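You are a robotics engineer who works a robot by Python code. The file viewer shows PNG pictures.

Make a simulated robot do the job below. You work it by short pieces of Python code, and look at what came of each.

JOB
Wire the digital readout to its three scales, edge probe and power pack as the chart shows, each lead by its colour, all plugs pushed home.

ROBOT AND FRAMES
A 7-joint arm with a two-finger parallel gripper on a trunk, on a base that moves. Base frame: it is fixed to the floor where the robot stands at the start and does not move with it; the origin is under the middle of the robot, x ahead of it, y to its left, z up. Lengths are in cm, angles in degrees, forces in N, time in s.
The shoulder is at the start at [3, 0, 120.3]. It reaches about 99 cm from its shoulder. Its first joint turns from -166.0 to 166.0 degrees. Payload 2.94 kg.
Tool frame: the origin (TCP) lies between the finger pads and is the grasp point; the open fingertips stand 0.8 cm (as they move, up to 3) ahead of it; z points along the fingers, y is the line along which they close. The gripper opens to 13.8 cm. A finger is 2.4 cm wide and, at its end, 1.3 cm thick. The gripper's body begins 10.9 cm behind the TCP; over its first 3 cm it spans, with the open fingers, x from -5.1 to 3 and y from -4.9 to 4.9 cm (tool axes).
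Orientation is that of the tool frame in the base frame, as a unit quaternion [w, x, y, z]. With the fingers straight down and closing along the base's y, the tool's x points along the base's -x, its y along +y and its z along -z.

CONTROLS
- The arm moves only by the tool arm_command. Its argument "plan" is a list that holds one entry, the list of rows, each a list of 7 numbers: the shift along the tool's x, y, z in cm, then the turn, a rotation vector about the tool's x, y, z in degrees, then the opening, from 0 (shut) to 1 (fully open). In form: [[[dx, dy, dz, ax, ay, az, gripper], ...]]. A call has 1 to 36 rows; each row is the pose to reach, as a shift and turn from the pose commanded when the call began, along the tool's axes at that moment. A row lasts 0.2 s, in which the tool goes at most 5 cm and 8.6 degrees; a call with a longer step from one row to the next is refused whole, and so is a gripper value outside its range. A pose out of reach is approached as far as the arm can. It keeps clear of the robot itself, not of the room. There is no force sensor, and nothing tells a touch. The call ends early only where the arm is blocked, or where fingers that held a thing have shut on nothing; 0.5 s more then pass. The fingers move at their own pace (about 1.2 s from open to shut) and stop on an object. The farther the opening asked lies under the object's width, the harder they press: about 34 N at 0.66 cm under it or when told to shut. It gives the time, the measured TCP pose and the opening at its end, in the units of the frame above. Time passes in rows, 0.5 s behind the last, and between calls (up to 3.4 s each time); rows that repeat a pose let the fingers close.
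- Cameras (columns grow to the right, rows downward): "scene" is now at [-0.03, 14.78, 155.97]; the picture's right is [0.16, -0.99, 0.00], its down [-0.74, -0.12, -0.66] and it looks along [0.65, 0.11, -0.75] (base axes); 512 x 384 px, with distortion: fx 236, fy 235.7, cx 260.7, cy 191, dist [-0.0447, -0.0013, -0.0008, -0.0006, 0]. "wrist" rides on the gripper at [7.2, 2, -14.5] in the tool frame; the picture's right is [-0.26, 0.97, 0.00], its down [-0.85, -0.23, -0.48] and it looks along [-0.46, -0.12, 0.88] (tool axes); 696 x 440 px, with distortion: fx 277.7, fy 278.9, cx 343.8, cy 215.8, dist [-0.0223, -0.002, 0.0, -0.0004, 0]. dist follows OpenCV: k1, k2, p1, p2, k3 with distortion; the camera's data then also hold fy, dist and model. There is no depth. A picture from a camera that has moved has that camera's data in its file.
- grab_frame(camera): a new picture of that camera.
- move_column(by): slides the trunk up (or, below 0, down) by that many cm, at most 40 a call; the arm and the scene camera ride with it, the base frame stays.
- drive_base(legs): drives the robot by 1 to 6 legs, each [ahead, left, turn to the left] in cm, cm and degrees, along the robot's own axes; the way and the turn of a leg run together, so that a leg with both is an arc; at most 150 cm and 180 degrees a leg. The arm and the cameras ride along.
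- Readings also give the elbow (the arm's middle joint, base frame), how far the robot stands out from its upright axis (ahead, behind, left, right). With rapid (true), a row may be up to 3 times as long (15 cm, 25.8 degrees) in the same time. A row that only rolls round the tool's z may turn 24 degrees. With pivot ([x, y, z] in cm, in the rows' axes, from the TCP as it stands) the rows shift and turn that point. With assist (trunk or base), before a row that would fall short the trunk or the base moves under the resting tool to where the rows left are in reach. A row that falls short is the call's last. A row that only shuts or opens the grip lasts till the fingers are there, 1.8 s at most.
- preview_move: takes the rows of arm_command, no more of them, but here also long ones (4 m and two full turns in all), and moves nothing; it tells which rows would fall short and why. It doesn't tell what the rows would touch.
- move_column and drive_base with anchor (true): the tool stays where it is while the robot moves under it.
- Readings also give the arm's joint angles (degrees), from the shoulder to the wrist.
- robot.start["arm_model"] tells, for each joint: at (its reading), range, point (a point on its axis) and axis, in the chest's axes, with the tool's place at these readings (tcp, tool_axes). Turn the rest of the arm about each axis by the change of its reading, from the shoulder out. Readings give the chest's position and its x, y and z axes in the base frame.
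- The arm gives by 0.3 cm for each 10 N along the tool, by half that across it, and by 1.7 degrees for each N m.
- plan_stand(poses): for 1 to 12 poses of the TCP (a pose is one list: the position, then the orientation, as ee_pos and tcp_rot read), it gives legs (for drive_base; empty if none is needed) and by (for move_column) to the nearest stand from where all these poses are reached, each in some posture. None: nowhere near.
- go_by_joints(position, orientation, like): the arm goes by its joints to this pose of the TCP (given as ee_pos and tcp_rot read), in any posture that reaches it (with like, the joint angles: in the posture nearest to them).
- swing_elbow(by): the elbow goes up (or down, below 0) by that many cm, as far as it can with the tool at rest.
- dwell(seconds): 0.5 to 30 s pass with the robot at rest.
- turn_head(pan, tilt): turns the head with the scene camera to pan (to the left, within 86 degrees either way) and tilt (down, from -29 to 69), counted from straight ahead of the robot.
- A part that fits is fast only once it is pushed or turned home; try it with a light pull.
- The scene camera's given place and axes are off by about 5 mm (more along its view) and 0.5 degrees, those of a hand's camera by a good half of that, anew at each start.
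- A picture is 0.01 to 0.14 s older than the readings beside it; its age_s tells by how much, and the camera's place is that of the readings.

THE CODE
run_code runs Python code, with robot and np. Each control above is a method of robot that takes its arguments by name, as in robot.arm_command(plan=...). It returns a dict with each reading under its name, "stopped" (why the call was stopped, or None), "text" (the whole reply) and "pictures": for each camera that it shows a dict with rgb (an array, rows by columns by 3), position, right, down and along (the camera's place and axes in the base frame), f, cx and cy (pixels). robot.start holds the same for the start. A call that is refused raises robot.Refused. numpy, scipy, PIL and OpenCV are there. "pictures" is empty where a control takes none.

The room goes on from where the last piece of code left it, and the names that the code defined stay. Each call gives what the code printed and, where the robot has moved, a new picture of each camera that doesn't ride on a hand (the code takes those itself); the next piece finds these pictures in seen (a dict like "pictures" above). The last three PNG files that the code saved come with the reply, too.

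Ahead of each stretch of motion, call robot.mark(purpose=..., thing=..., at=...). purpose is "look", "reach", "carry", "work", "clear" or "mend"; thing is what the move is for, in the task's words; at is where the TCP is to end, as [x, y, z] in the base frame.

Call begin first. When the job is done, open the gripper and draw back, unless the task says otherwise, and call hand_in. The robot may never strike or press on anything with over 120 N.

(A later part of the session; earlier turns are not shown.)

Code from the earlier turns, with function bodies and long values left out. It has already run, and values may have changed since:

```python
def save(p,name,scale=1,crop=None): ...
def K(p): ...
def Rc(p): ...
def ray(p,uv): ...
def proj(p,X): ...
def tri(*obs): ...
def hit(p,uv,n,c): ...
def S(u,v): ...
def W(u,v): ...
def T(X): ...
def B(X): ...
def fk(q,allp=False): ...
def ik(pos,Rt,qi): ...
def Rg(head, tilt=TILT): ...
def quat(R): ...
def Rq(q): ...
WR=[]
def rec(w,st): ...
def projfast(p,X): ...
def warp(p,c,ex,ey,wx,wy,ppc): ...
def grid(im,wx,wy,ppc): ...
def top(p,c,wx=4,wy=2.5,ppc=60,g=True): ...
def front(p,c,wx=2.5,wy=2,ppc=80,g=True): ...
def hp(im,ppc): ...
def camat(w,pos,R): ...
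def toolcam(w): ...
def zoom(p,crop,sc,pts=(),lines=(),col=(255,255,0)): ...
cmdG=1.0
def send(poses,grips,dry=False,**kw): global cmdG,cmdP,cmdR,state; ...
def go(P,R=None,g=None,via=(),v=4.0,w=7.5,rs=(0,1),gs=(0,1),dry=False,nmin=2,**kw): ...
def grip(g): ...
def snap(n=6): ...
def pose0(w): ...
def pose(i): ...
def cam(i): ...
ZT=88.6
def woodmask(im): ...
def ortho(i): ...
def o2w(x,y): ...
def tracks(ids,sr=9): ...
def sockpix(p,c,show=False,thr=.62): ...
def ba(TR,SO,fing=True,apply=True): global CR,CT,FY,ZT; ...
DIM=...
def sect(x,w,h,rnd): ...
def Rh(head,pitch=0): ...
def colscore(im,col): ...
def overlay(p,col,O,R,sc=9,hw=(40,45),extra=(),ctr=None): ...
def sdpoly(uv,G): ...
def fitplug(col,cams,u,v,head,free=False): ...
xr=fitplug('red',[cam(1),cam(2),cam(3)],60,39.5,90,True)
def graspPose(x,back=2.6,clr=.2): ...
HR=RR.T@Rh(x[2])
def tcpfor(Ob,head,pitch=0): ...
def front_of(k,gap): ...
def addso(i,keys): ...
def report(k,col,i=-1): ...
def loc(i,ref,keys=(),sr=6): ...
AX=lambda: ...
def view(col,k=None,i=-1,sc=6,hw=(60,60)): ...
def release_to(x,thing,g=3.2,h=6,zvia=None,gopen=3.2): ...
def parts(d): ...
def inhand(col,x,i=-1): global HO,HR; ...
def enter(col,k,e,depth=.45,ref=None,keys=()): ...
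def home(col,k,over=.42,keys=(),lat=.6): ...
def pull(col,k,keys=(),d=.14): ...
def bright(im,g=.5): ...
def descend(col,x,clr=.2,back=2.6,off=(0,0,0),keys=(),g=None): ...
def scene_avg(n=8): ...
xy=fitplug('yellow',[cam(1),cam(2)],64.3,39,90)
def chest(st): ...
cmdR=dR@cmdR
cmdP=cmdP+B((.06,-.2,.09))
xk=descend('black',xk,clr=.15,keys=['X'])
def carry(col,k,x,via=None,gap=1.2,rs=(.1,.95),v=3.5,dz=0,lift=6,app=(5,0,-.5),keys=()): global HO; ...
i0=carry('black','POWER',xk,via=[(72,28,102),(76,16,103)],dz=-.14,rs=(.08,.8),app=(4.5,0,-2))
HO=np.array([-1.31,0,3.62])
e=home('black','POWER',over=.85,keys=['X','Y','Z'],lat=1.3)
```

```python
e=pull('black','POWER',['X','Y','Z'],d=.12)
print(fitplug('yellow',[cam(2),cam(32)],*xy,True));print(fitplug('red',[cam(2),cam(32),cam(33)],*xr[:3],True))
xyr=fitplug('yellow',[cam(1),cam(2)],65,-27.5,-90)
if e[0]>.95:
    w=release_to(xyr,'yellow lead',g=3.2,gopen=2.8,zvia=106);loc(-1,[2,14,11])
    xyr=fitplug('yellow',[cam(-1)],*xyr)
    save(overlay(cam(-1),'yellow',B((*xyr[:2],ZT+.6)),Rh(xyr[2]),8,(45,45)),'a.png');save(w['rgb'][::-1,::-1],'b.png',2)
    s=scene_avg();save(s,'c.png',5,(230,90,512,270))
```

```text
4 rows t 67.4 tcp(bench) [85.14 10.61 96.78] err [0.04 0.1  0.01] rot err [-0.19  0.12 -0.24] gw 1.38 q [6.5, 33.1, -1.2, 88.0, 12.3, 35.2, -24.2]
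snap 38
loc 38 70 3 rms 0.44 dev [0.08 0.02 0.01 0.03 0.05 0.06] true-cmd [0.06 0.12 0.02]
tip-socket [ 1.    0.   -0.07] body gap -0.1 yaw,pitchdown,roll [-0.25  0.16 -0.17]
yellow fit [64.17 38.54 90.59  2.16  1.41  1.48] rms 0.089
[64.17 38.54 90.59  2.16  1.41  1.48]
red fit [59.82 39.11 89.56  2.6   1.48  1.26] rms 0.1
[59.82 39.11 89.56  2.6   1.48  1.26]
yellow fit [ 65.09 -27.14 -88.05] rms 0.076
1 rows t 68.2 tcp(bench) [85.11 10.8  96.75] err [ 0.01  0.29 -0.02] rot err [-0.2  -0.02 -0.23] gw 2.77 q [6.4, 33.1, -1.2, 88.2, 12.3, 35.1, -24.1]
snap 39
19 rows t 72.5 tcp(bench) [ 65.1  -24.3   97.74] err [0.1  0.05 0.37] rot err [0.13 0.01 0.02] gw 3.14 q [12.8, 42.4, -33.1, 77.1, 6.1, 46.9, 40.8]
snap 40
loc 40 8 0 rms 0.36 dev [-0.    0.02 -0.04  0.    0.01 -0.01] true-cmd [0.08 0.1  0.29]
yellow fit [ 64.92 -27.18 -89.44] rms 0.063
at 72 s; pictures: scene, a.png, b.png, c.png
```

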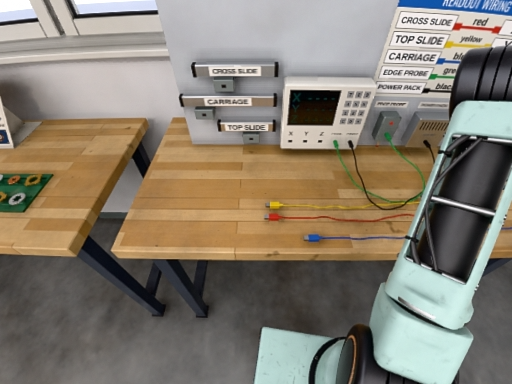

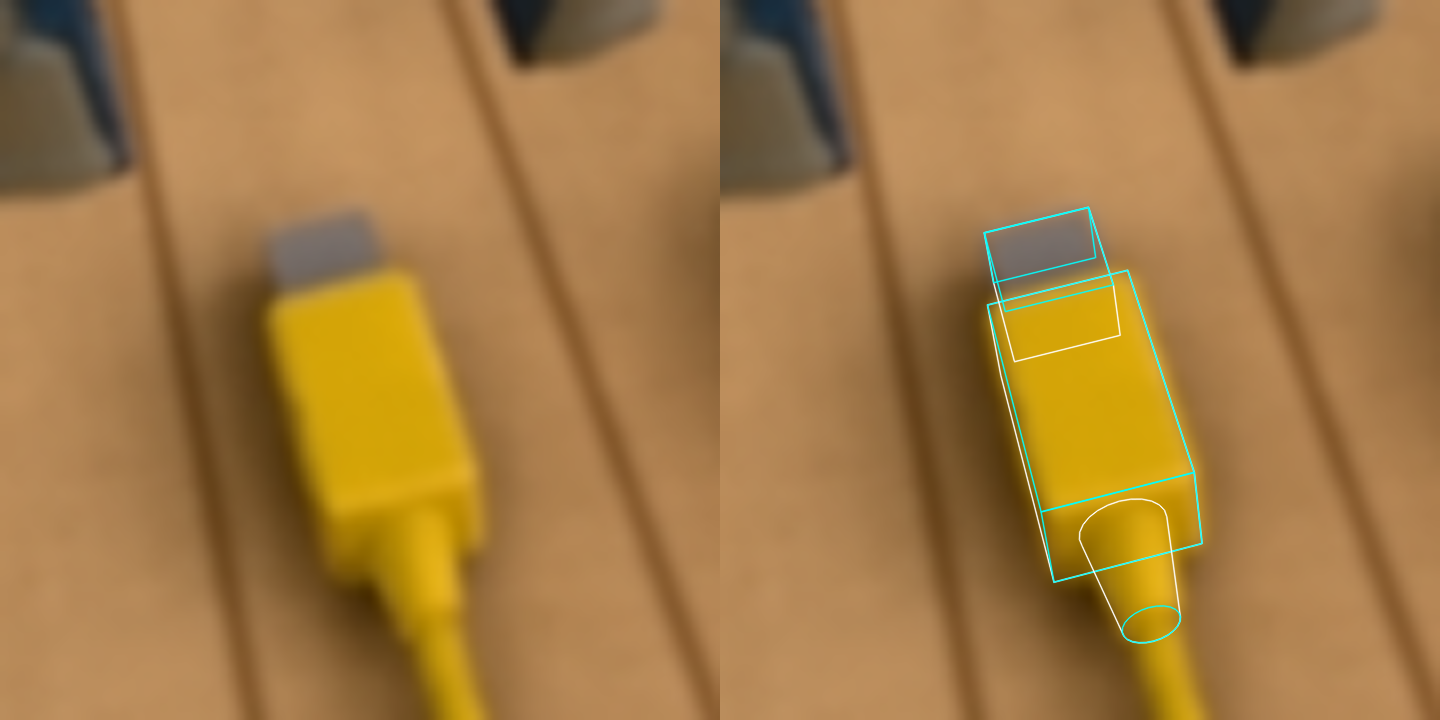

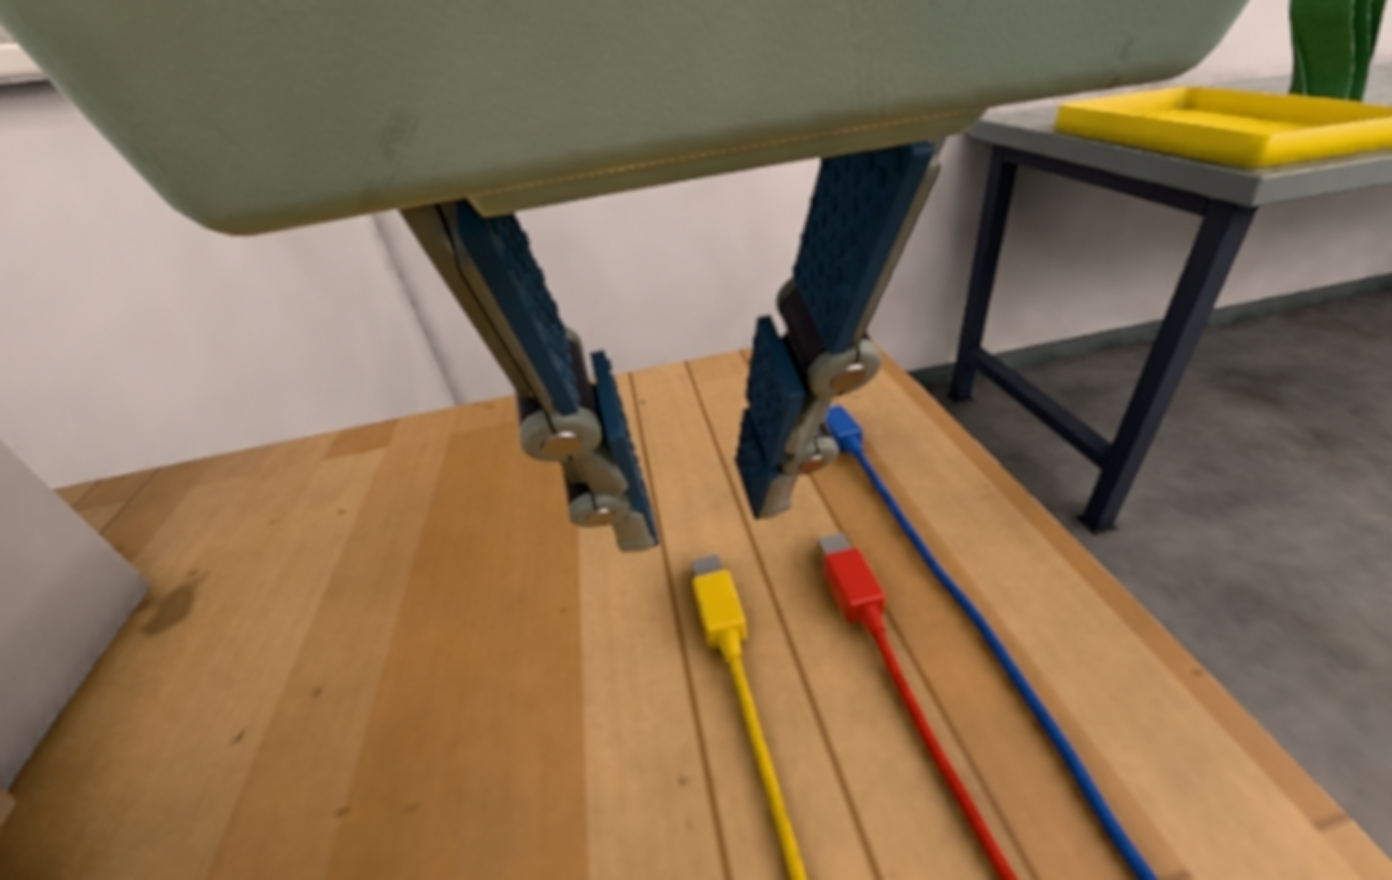

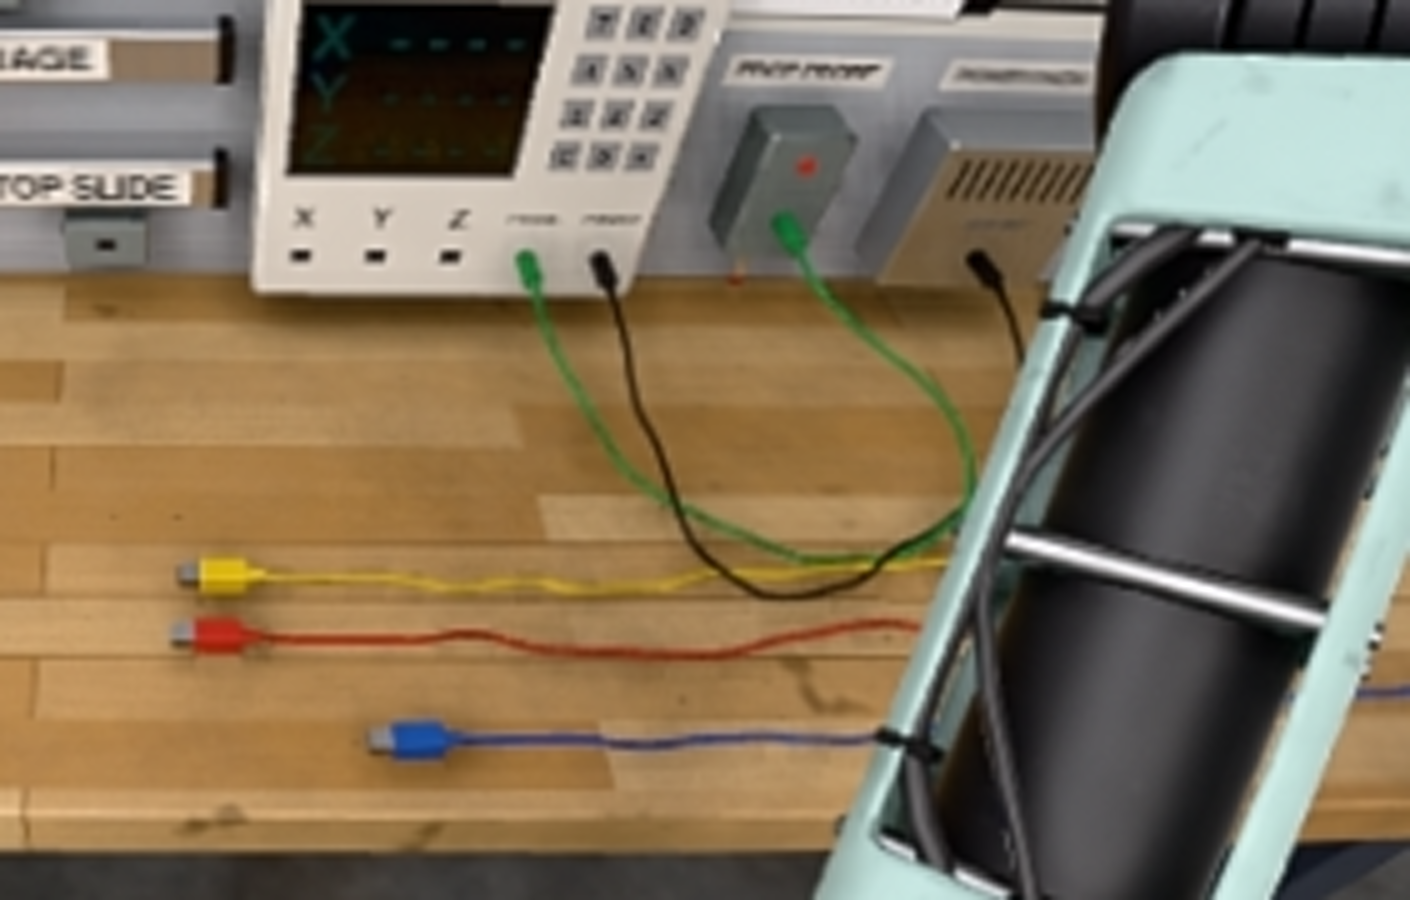

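```python
for c in('red','yellow','blue'): DIM[c].update(L=2.6,W=1.55,H=1.22,tl=1.2)
xyr=descend('yellow',xyr,clr=.12,back=2.65)
print(fitplug('yellow',[cam(-2),cam(-1)],*xyr,True));xrr=fitplug('red',[cam(-2),cam(2)],59.5,-26.7,-90,True)
xbr=fitplug('blue',[cam(23)],55.6,-37,-90)
save(bright(overlay(cam(23),'blue',B((*xbr[:2],ZT+.61)),Rh(xbr[2]),8,(45,40)),.7),'b.png')
```

```text
4 rows t 73.8 tcp(bench) [ 64.87 -24.27  91.68] err [0.02 0.15 0.39] rot err [0.09 0.13 0.05] gw 3.14 q [12.0, 47.5, -33.9, 80.0, 9.4, 40.6, 41.5]
snap 41
loc 41 23 0 rms 0.44 dev [-0.1   0.03 -0.    0.01  0.01 -0.  ] true-cmd [-0.    0.12  0.3 ]
code11:14: RuntimeWarning: divide by zero encountered in divide
  if col=='yellow': return np.clip((((g-b)/(r-b+8))-.58)/.16,0,1)*np.clip(((r-b)/s-.2)/.1,0,1)
yellow fit [ 64.91 -27.14 -89.65] rms 0.084
plug in tool [-1.29  0.05  3.97] [-0.91 -0.    0.42] yaw off -0.1 corner h 0.42
yellow fit [ 64.91 -27.24 -89.54   2.61   1.51   1.09] rms 0.071
[ 64.91 -27.24 -89.54   2.61   1.51   1.09]
red fit [ 59.29 -26.54 -90.77   2.64   1.55   1.38] rms 0.066
blue fit [ 55.56 -37.03 -89.48] rms 0.083
at 74 s; pictures: scene, a.png, b.png
```

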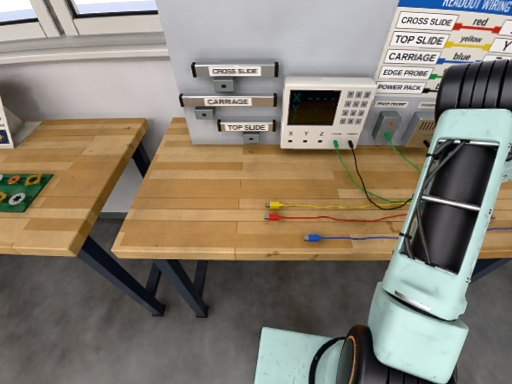

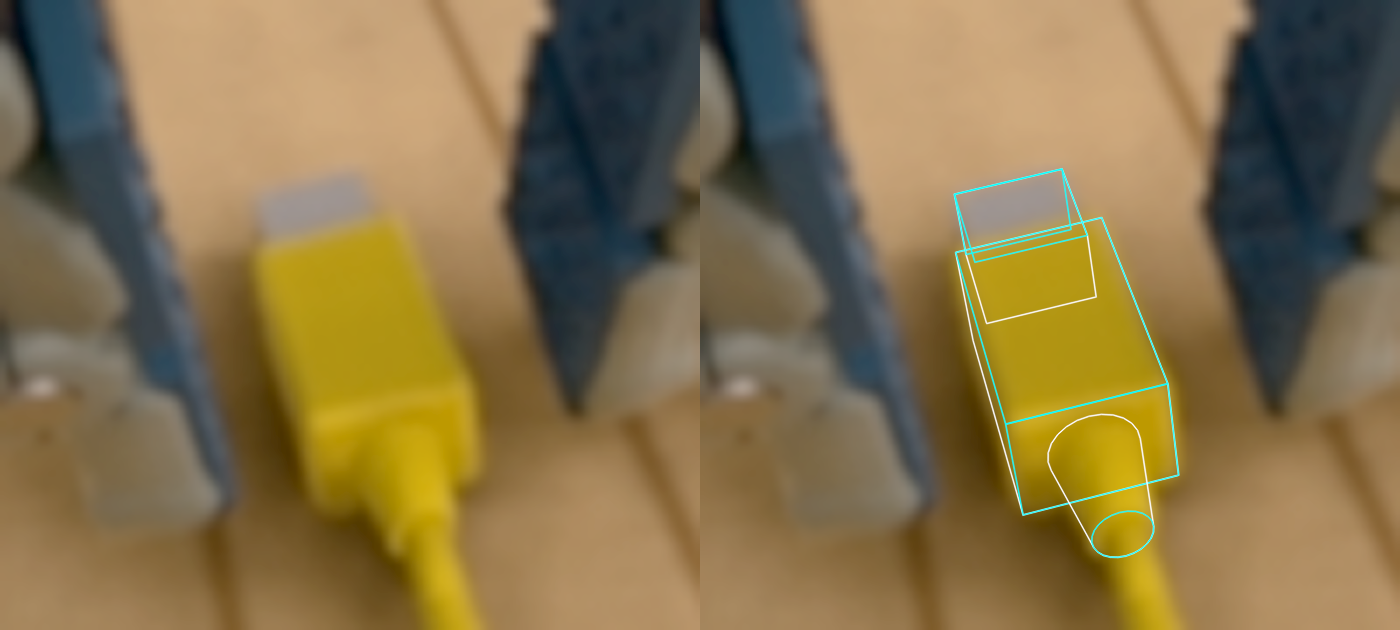

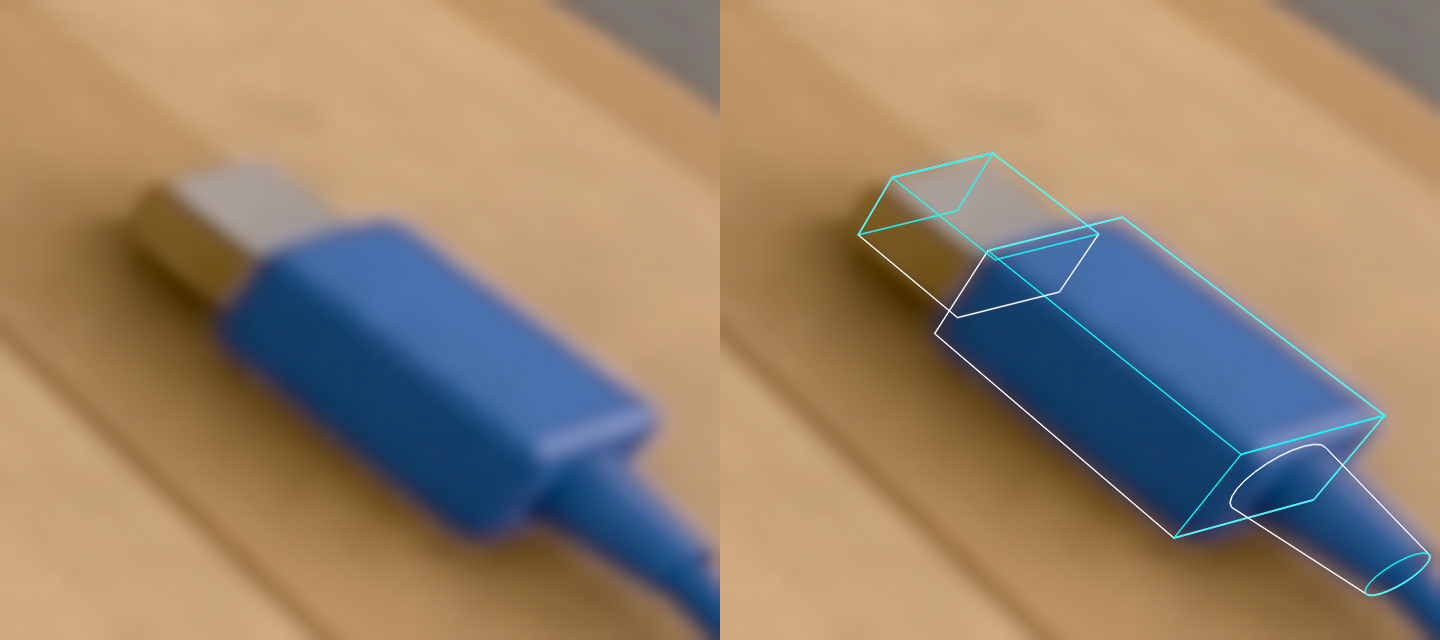

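```python
for c in('red','yellow','blue'): DIM[c].update(H=1.25)
i0=carry('yellow','Y',xyr,via=[(57,-17,105),(53,0,108),(60,17,107)],dz=-.25,rs=(.25,.9),app=(7,0,-1.5),v=4.2);loc(-1,[6,9,35],['X','Z']);e=report('Y','yellow')
save(bright(np.vstack([view('yellow',None,i0,8,(45,35)),view('yellow','Y',-1,8,(45,45))]),.7),'a.png');save(WR[-1]['rgb'][::-1,::-1],'b.png',2)
s=scene_avg();save(s,'c.png',5,(200,90,482,270))
```

```text
2 rows t 74.6 tcp(bench) [ 65.05 -24.35  91.2 ] err [0.2  0.08 0.16] rot err [0.09 0.13 0.05] gw 1.58 q [12.0, 47.7, -33.9, 80.2, 9.4, 40.3, 41.6]
snap 42
loc 42 46 0 rms 0.45 dev [-0.05  0.01  0.07 -0.   -0.01  0.  ] true-cmd [0.03 0.13 0.24]
plug in tool [-1.44  0.    3.68] [-0.91 -0.    0.42] yaw off -0.2 corner h 0.11
24 rows t 79.9 tcp(bench) [82.58 26.23 96.9 ] err [-0.06  0.08  0.07] rot err [ 0.03  0.15 -0.07] gw 1.58 q [-29.7, 28.9, -26.8, 98.7, 23.8, 32.1, -17.3]
snap 43
loc 43 58 2 rms 0.51 dev [-0.08 -0.02 -0.   -0.    0.01 -0.03] true-cmd [-0.15  0.06  0.13]
tip-socket [-1.35 -0.06  0.12] body gap 2.55 yaw,pitchdown,roll [-0.23  0.19 -0.01]
at 81 s; pictures: scene, a.png, b.png, c.png
```

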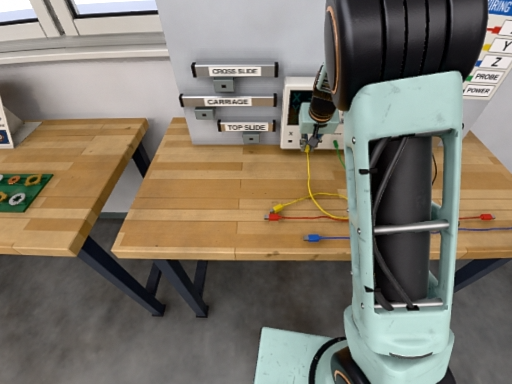

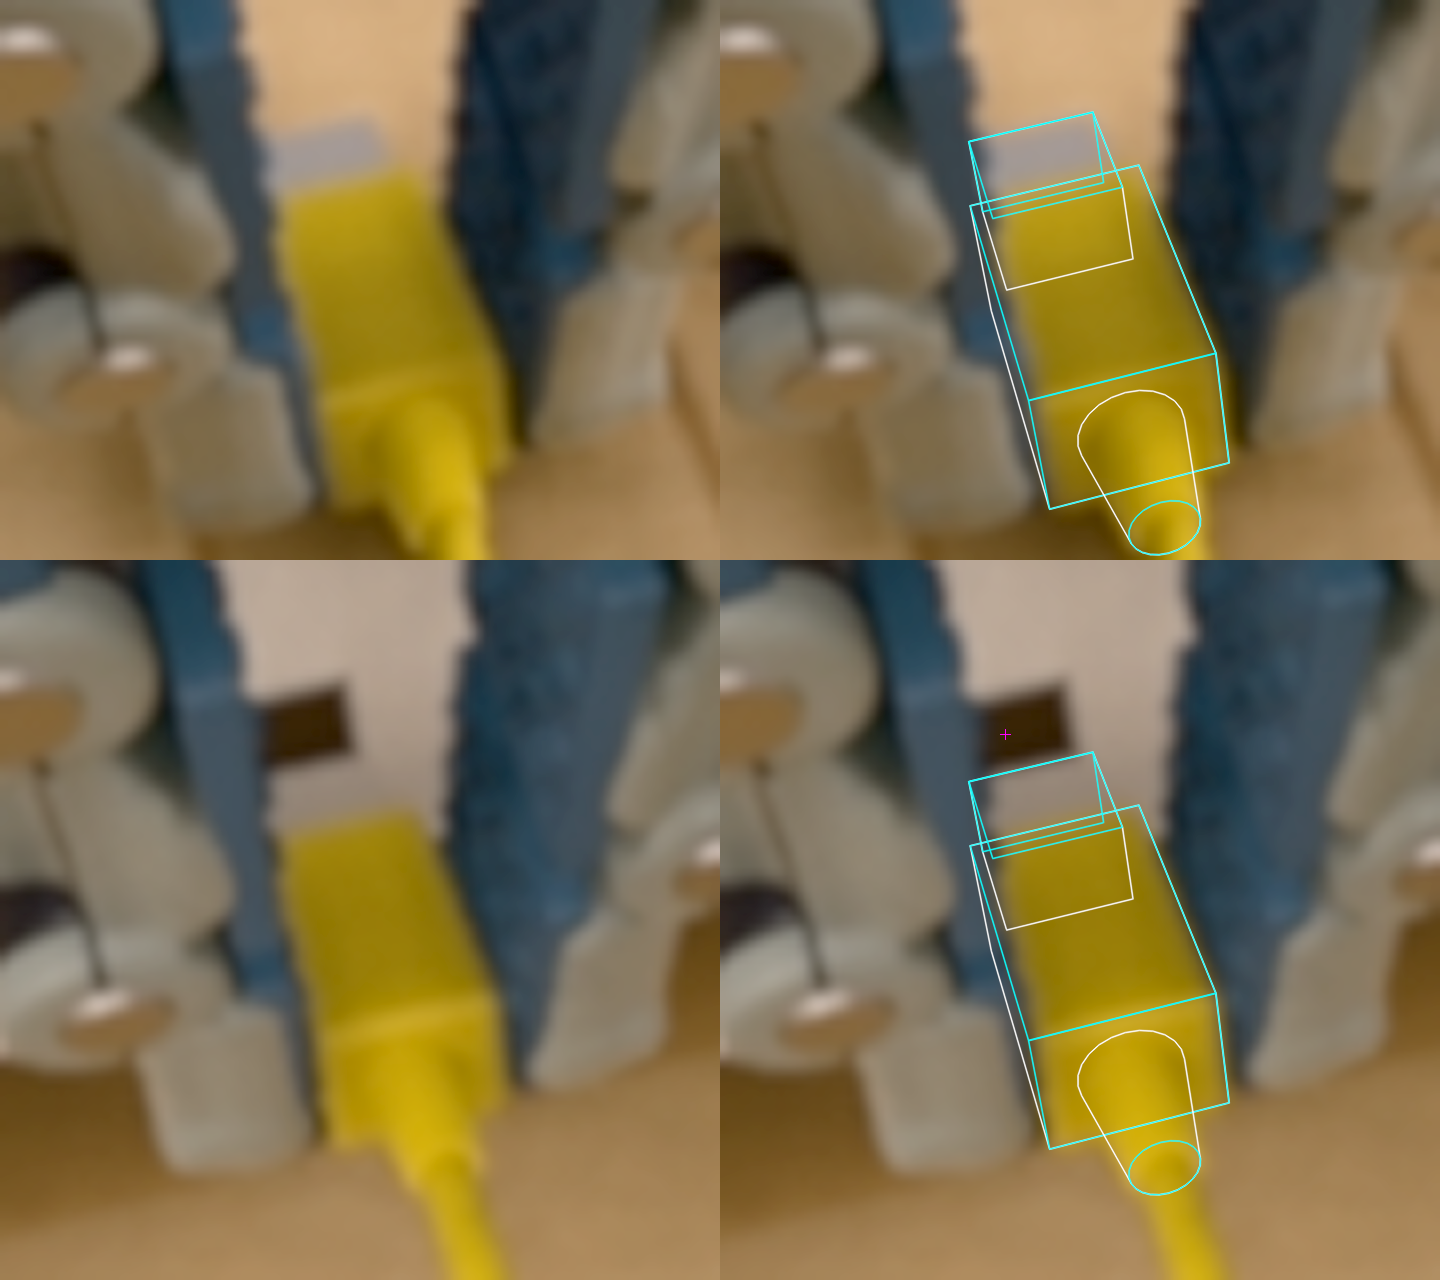

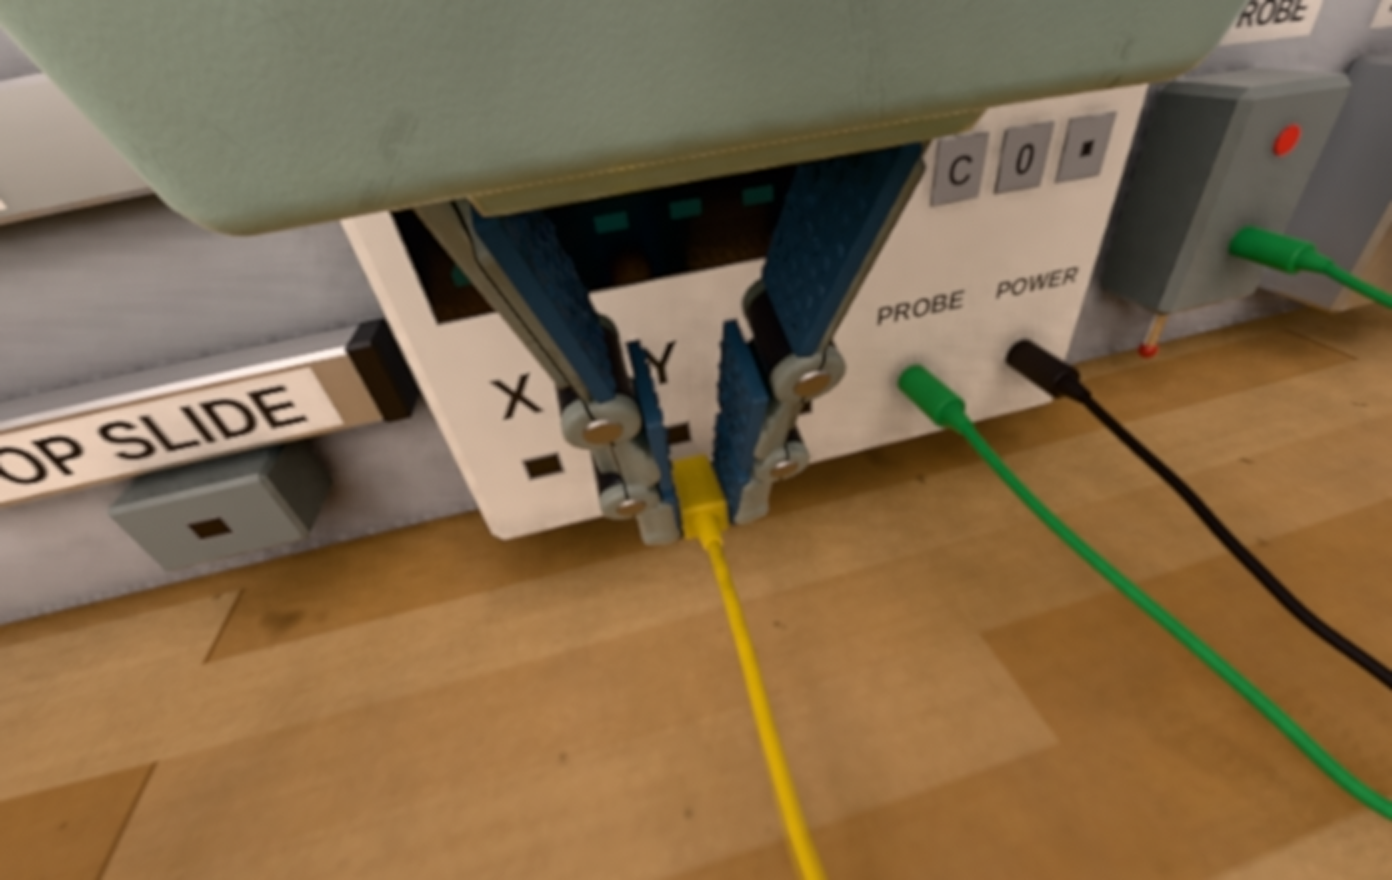

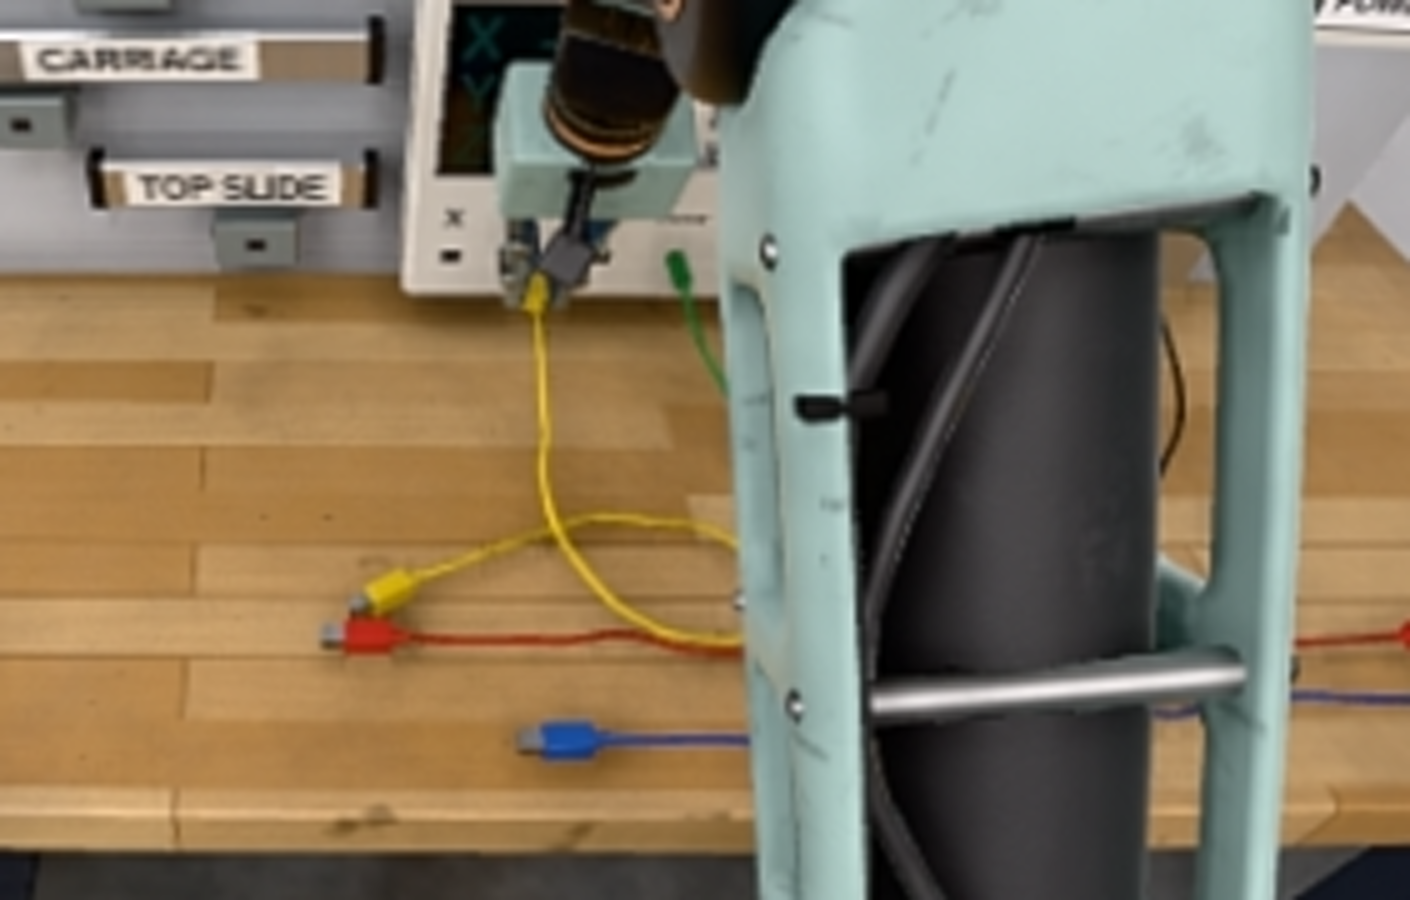

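```python
HO=HO-.04*HR[:,2]
snap();loc(-1,[6,9,35],['X']);addso(-1,['X','top']);iY=len(WR)-1;e=report('Y','yellow')
e=enter('yellow','Y',e,depth=.5,keys=['X'])
im=view('yellow','Y',-1,8,(45,35))
if e[0]>.25:
    home('yellow','Y',over=.75,keys=['X'],lat=.6)
save(bright(np.vstack([im,view('yellow','Y',-1,8,(45,35))]),.7),'a.png')
```

```text
snap 44
loc 44 55 1 rms 0.44 dev [-0.09 -0.03  0.02 -0.01  0.   -0.04] true-cmd [-0.16  0.05  0.15]
X [87.94 31.42 94.14] size 1.3666666666666667 0.9666666666666667
top [89.5  44.62 93.91] size 1.2666666666666666 0.8666666666666667
tip-socket [-1.37 -0.06  0.1 ] body gap 2.57 yaw,pitchdown,roll [-0.24  0.18 -0.02]
7 rows t 82.3 tcp(bench) [84.43 26.36 96.79] err [-0.08  0.15  0.06] rot err [-0.04  0.4  -0.21] gw 1.58 q [-28.6, 31.7, -26.3, 94.2, 24.1, 34.1, -16.8]
snap 45
loc 45 51 1 rms 0.53 dev [-0.12 -0.01  0.02  0.02  0.01  0.06] true-cmd [-0.21  0.09  0.12]
tip-socket [ 0.44  0.02 -0.04] body gap 0.76 yaw,pitchdown,roll [-0.31  0.45 -0.08]
tip-socket [ 0.44  0.02 -0.04] body gap 0.76 yaw,pitchdown,roll [-0.31  0.45 -0.08]
6 rows t 83.7 tcp(bench) [85.06 26.19 96.77] err [-0.75  0.01  0.01] rot err [ 0.01  1.21 -0.09] gw 1.58 q [-28.0, 33.4, -26.2, 91.3, 23.9, 36.3, -16.3]
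snap 46
loc 46 61 1 rms 0.43 dev [ 0.   -0.01  0.1  -0.04 -0.01 -0.02] true-cmd [-0.75  0.08  0.15]
tip-socket [ 1.17  0.01 -0.05] body gap 0.03 yaw,pitchdown,roll [-0.22  1.22  0.  ]
at 84 s; pictures: scene, a.png
```

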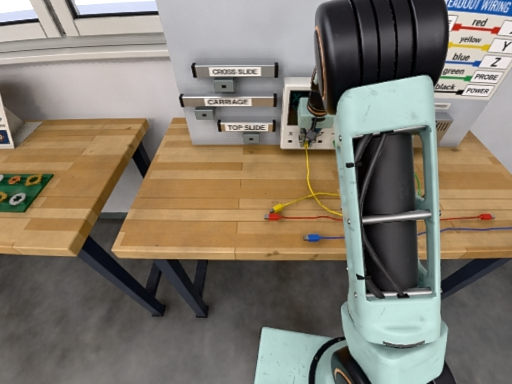

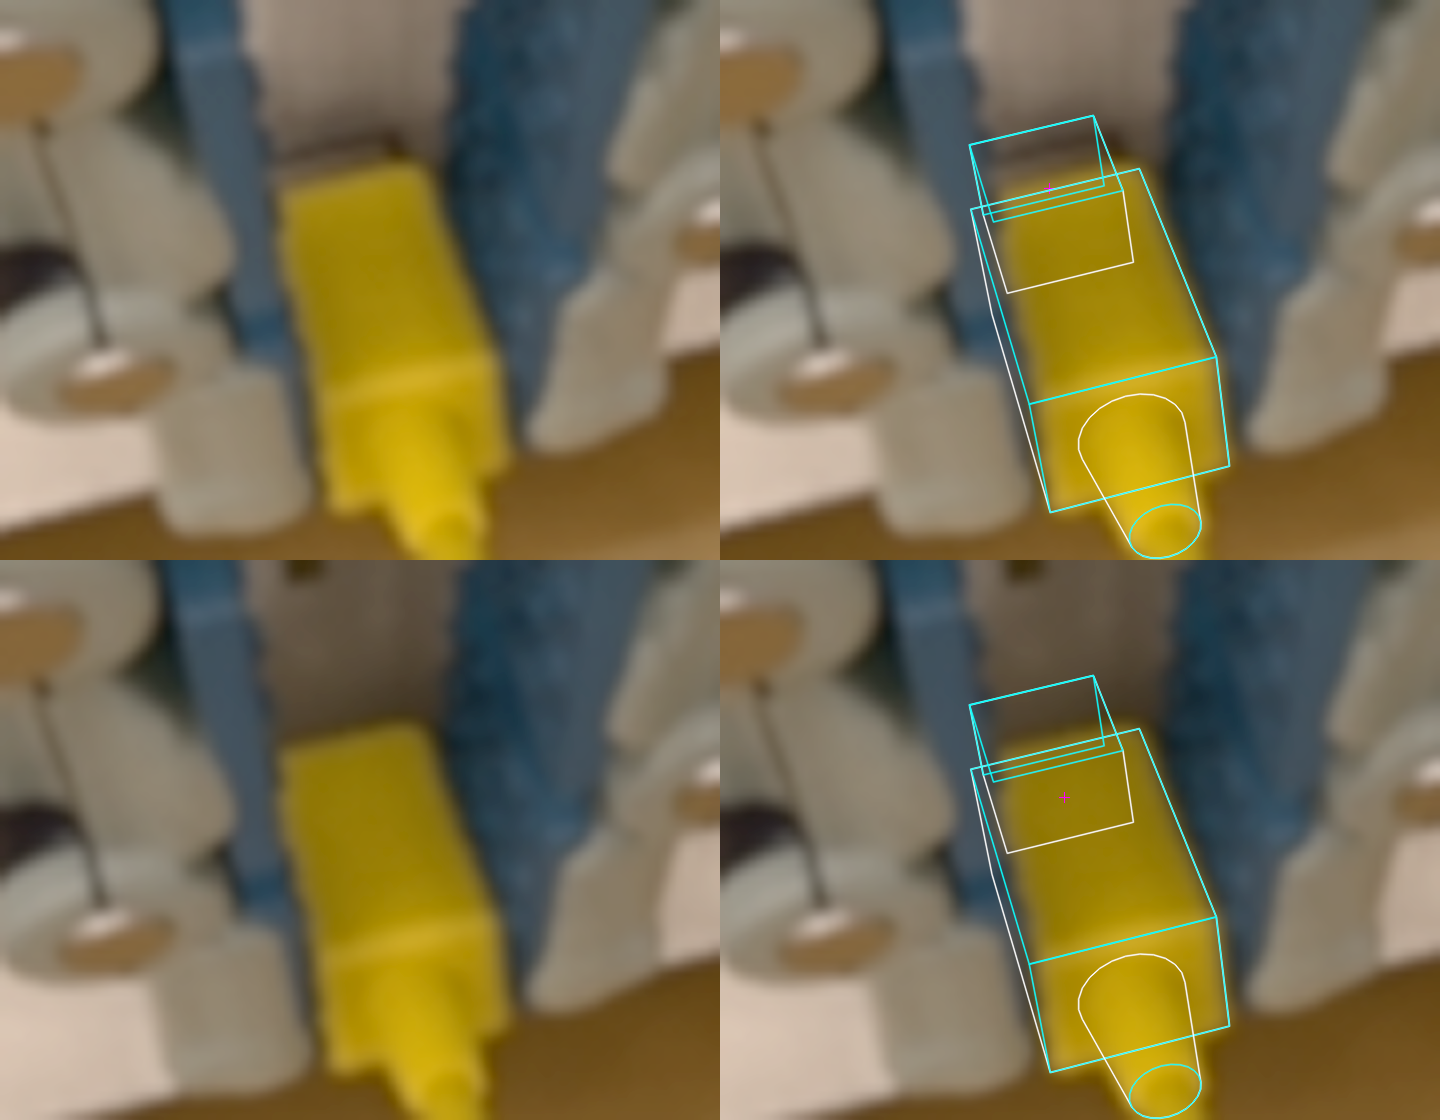

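```python
go(cmdP+.25*AX(),v=.3,nmin=1);snap();loc(-1,[46],['X','Z']);report('Y','yellow')
e=pull('yellow','Y',['X','Z'],d=.12)
s=scene_avg();xrs=fitplug('red',[s],60,39,90);xys=fitplug('yellow',[s],62.5,37.5,120);print(xys+np.r_[np.array([59.82,39.11])-xrs[:2],0])
save(top(s,(62,33,ZT+.7),10,7,60),'b.png');save(s,'c.png',5,(200,90,482,270))
```

```text
2 rows t 84.3 tcp(bench) [85.08 26.18 96.79] err [-0.98  0.01  0.03] rot err [ 0.02  1.35 -0.1 ] gw 1.58 q [-27.9, 33.6, -26.2, 90.8, 23.8, 36.8, -16.2]
snap 47
loc 47 72 1 rms 0.3 dev [-0.05  0.1   0.09  0.03  0.   -0.02] true-cmd [-0.99  0.08  0.16]
tip-socket [ 1.16  0.01 -0.05] body gap 0.04 yaw,pitchdown,roll [-0.21  1.43 -0.02]
6 rows t 85.7 tcp(bench) [85.11 26.35 96.86] err [0.16 0.16 0.1 ] rot err [-0.06  0.16 -0.21] gw 1.58 q [-28.2, 32.4, -26.0, 93.1, 24.0, 34.2, -16.6]
snap 48
loc 48 72 1 rms 0.36 dev [-0.07  0.   -0.02 -0.01  0.    0.06] true-cmd [0.06 0.09 0.09]
tip-socket [ 1.16  0.01 -0.04] body gap 0.04 yaw,pitchdown,roll [-0.31  0.25 -0.1 ]
red fit [60.27 38.86 85.78] rms 0.078
yellow fit [ 62.94  37.36 116.55] rms 0.059
[ 62.5   37.61 116.55]
at 86 s; pictures: scene, b.png, c.png
```

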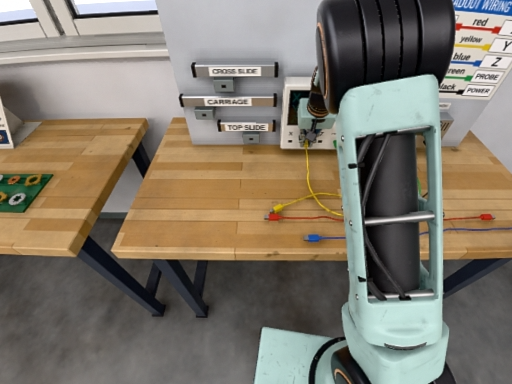

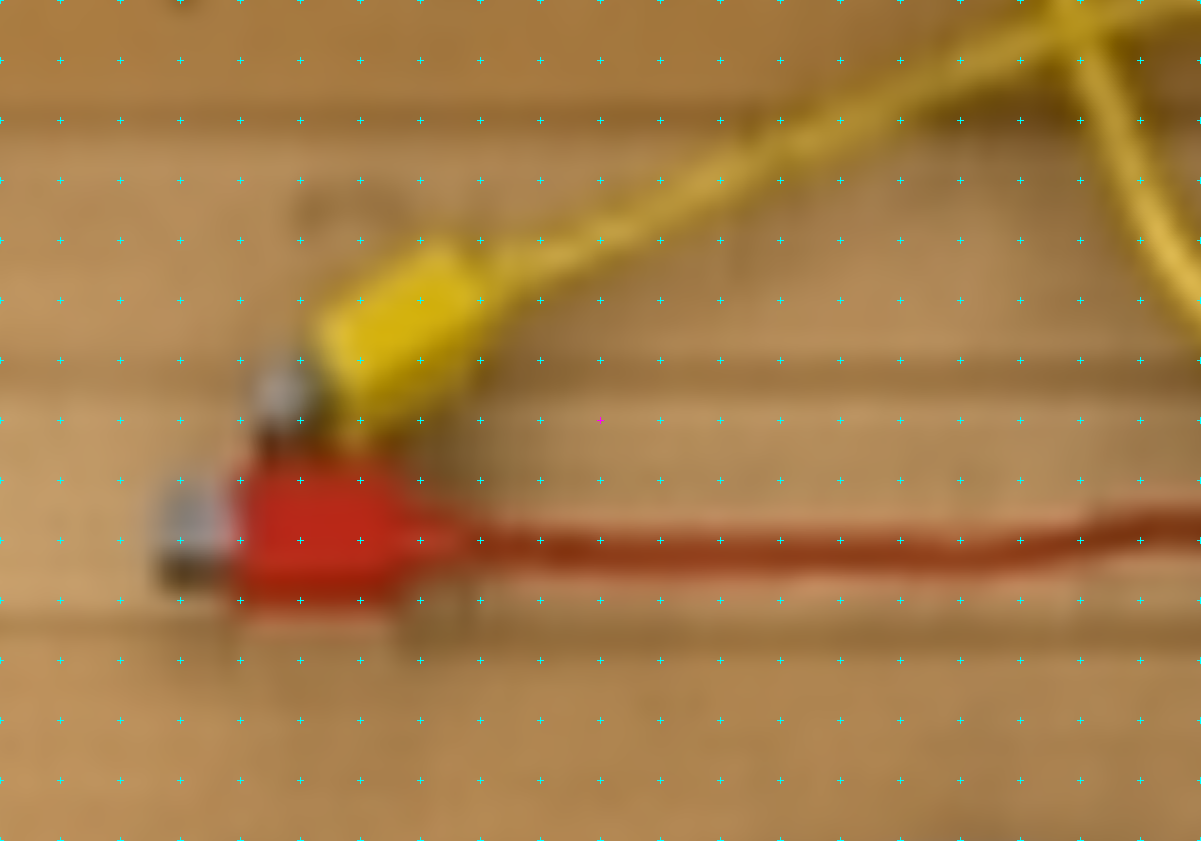

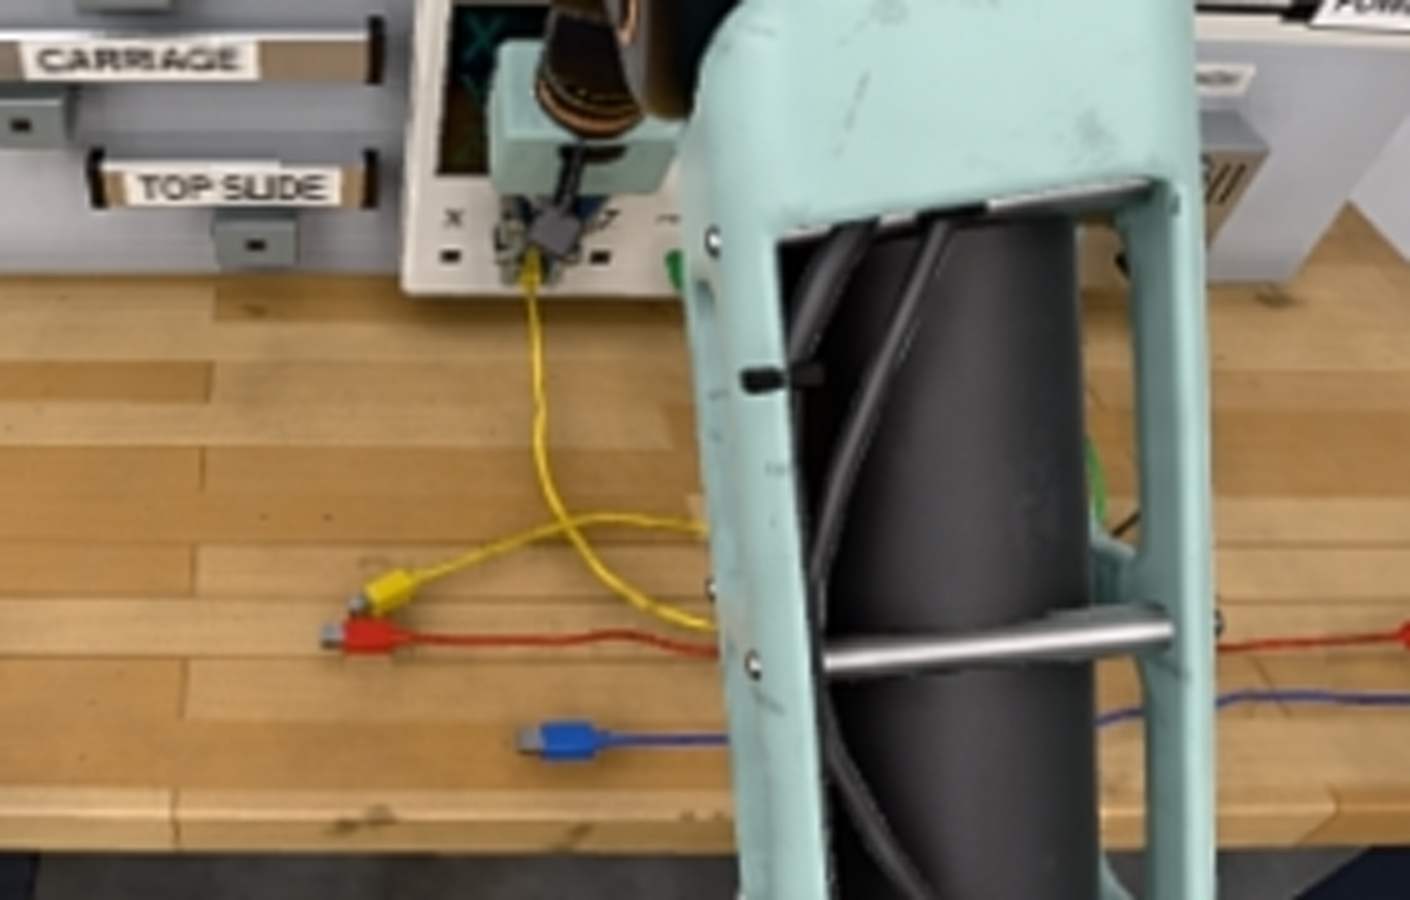

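```python
xy=np.array([62.5,37.6,117.])
P,R=graspPose(xy);go(P+[0,0,6],R,via=[cmdP-7*cmdR[:,2]-B((1.5,0,0)),P+[0,0,12]],rs=(.2,.97),dry=True)
w=release_to(xy,'yellow lead',g=2.5,gopen=2.9);loc(-1,[3,31,32,33],['X'])
xy=fitplug('yellow',[cam(-1)],*xy);print(fitplug('yellow',[cam(-1)],*xy,True));xr=fitplug('red',[cam(-1)],59.82,39.11,90)
save(bright(overlay(cam(-1),'yellow',B((*xy[:2],ZT+.62)),Rh(xy[2]),8,(45,50)),.8),'a.png');save(w['rgb'][::-1,::-1],'b.png',2)
s=scene_avg();save(s,'c.png',5,(200,90,482,270))
```

```text
20 every row is in reach
1 rows t 86.3 tcp(bench) [84.9  26.2  96.72] err [-0.05  0.01 -0.04] rot err [-0.19 -0.06 -0.23] gw 2.87 q [-28.3, 32.2, -25.9, 93.4, 24.0, 33.9, -16.7]
snap 49
20 rows t 90.8 tcp(bench) [63.8  35.37 97.49] err [0.03 0.25 0.12] rot err [0.11 0.38 0.04] gw 2.45 q [-10.5, 23.5, -3.6, 102.8, 25.0, 68.8, -131.1]
snap 50
loc 50 31 0 rms 0.44 dev [-0.04 -0.14 -0.   -0.01  0.    0.01] true-cmd [0.01 0.07 0.09]
yellow fit [ 62.14  37.9  118.82] rms 0.169
yellow fit [ 61.74  38.81 119.07   3.12   1.43   0.  ] rms 0.127
[ 61.74  38.81 119.07   3.12   1.43   0.  ]
red fit [59.87 39.04 89.2 ] rms 0.137
at 91 s; pictures: scene, a.png, b.png, c.png
```

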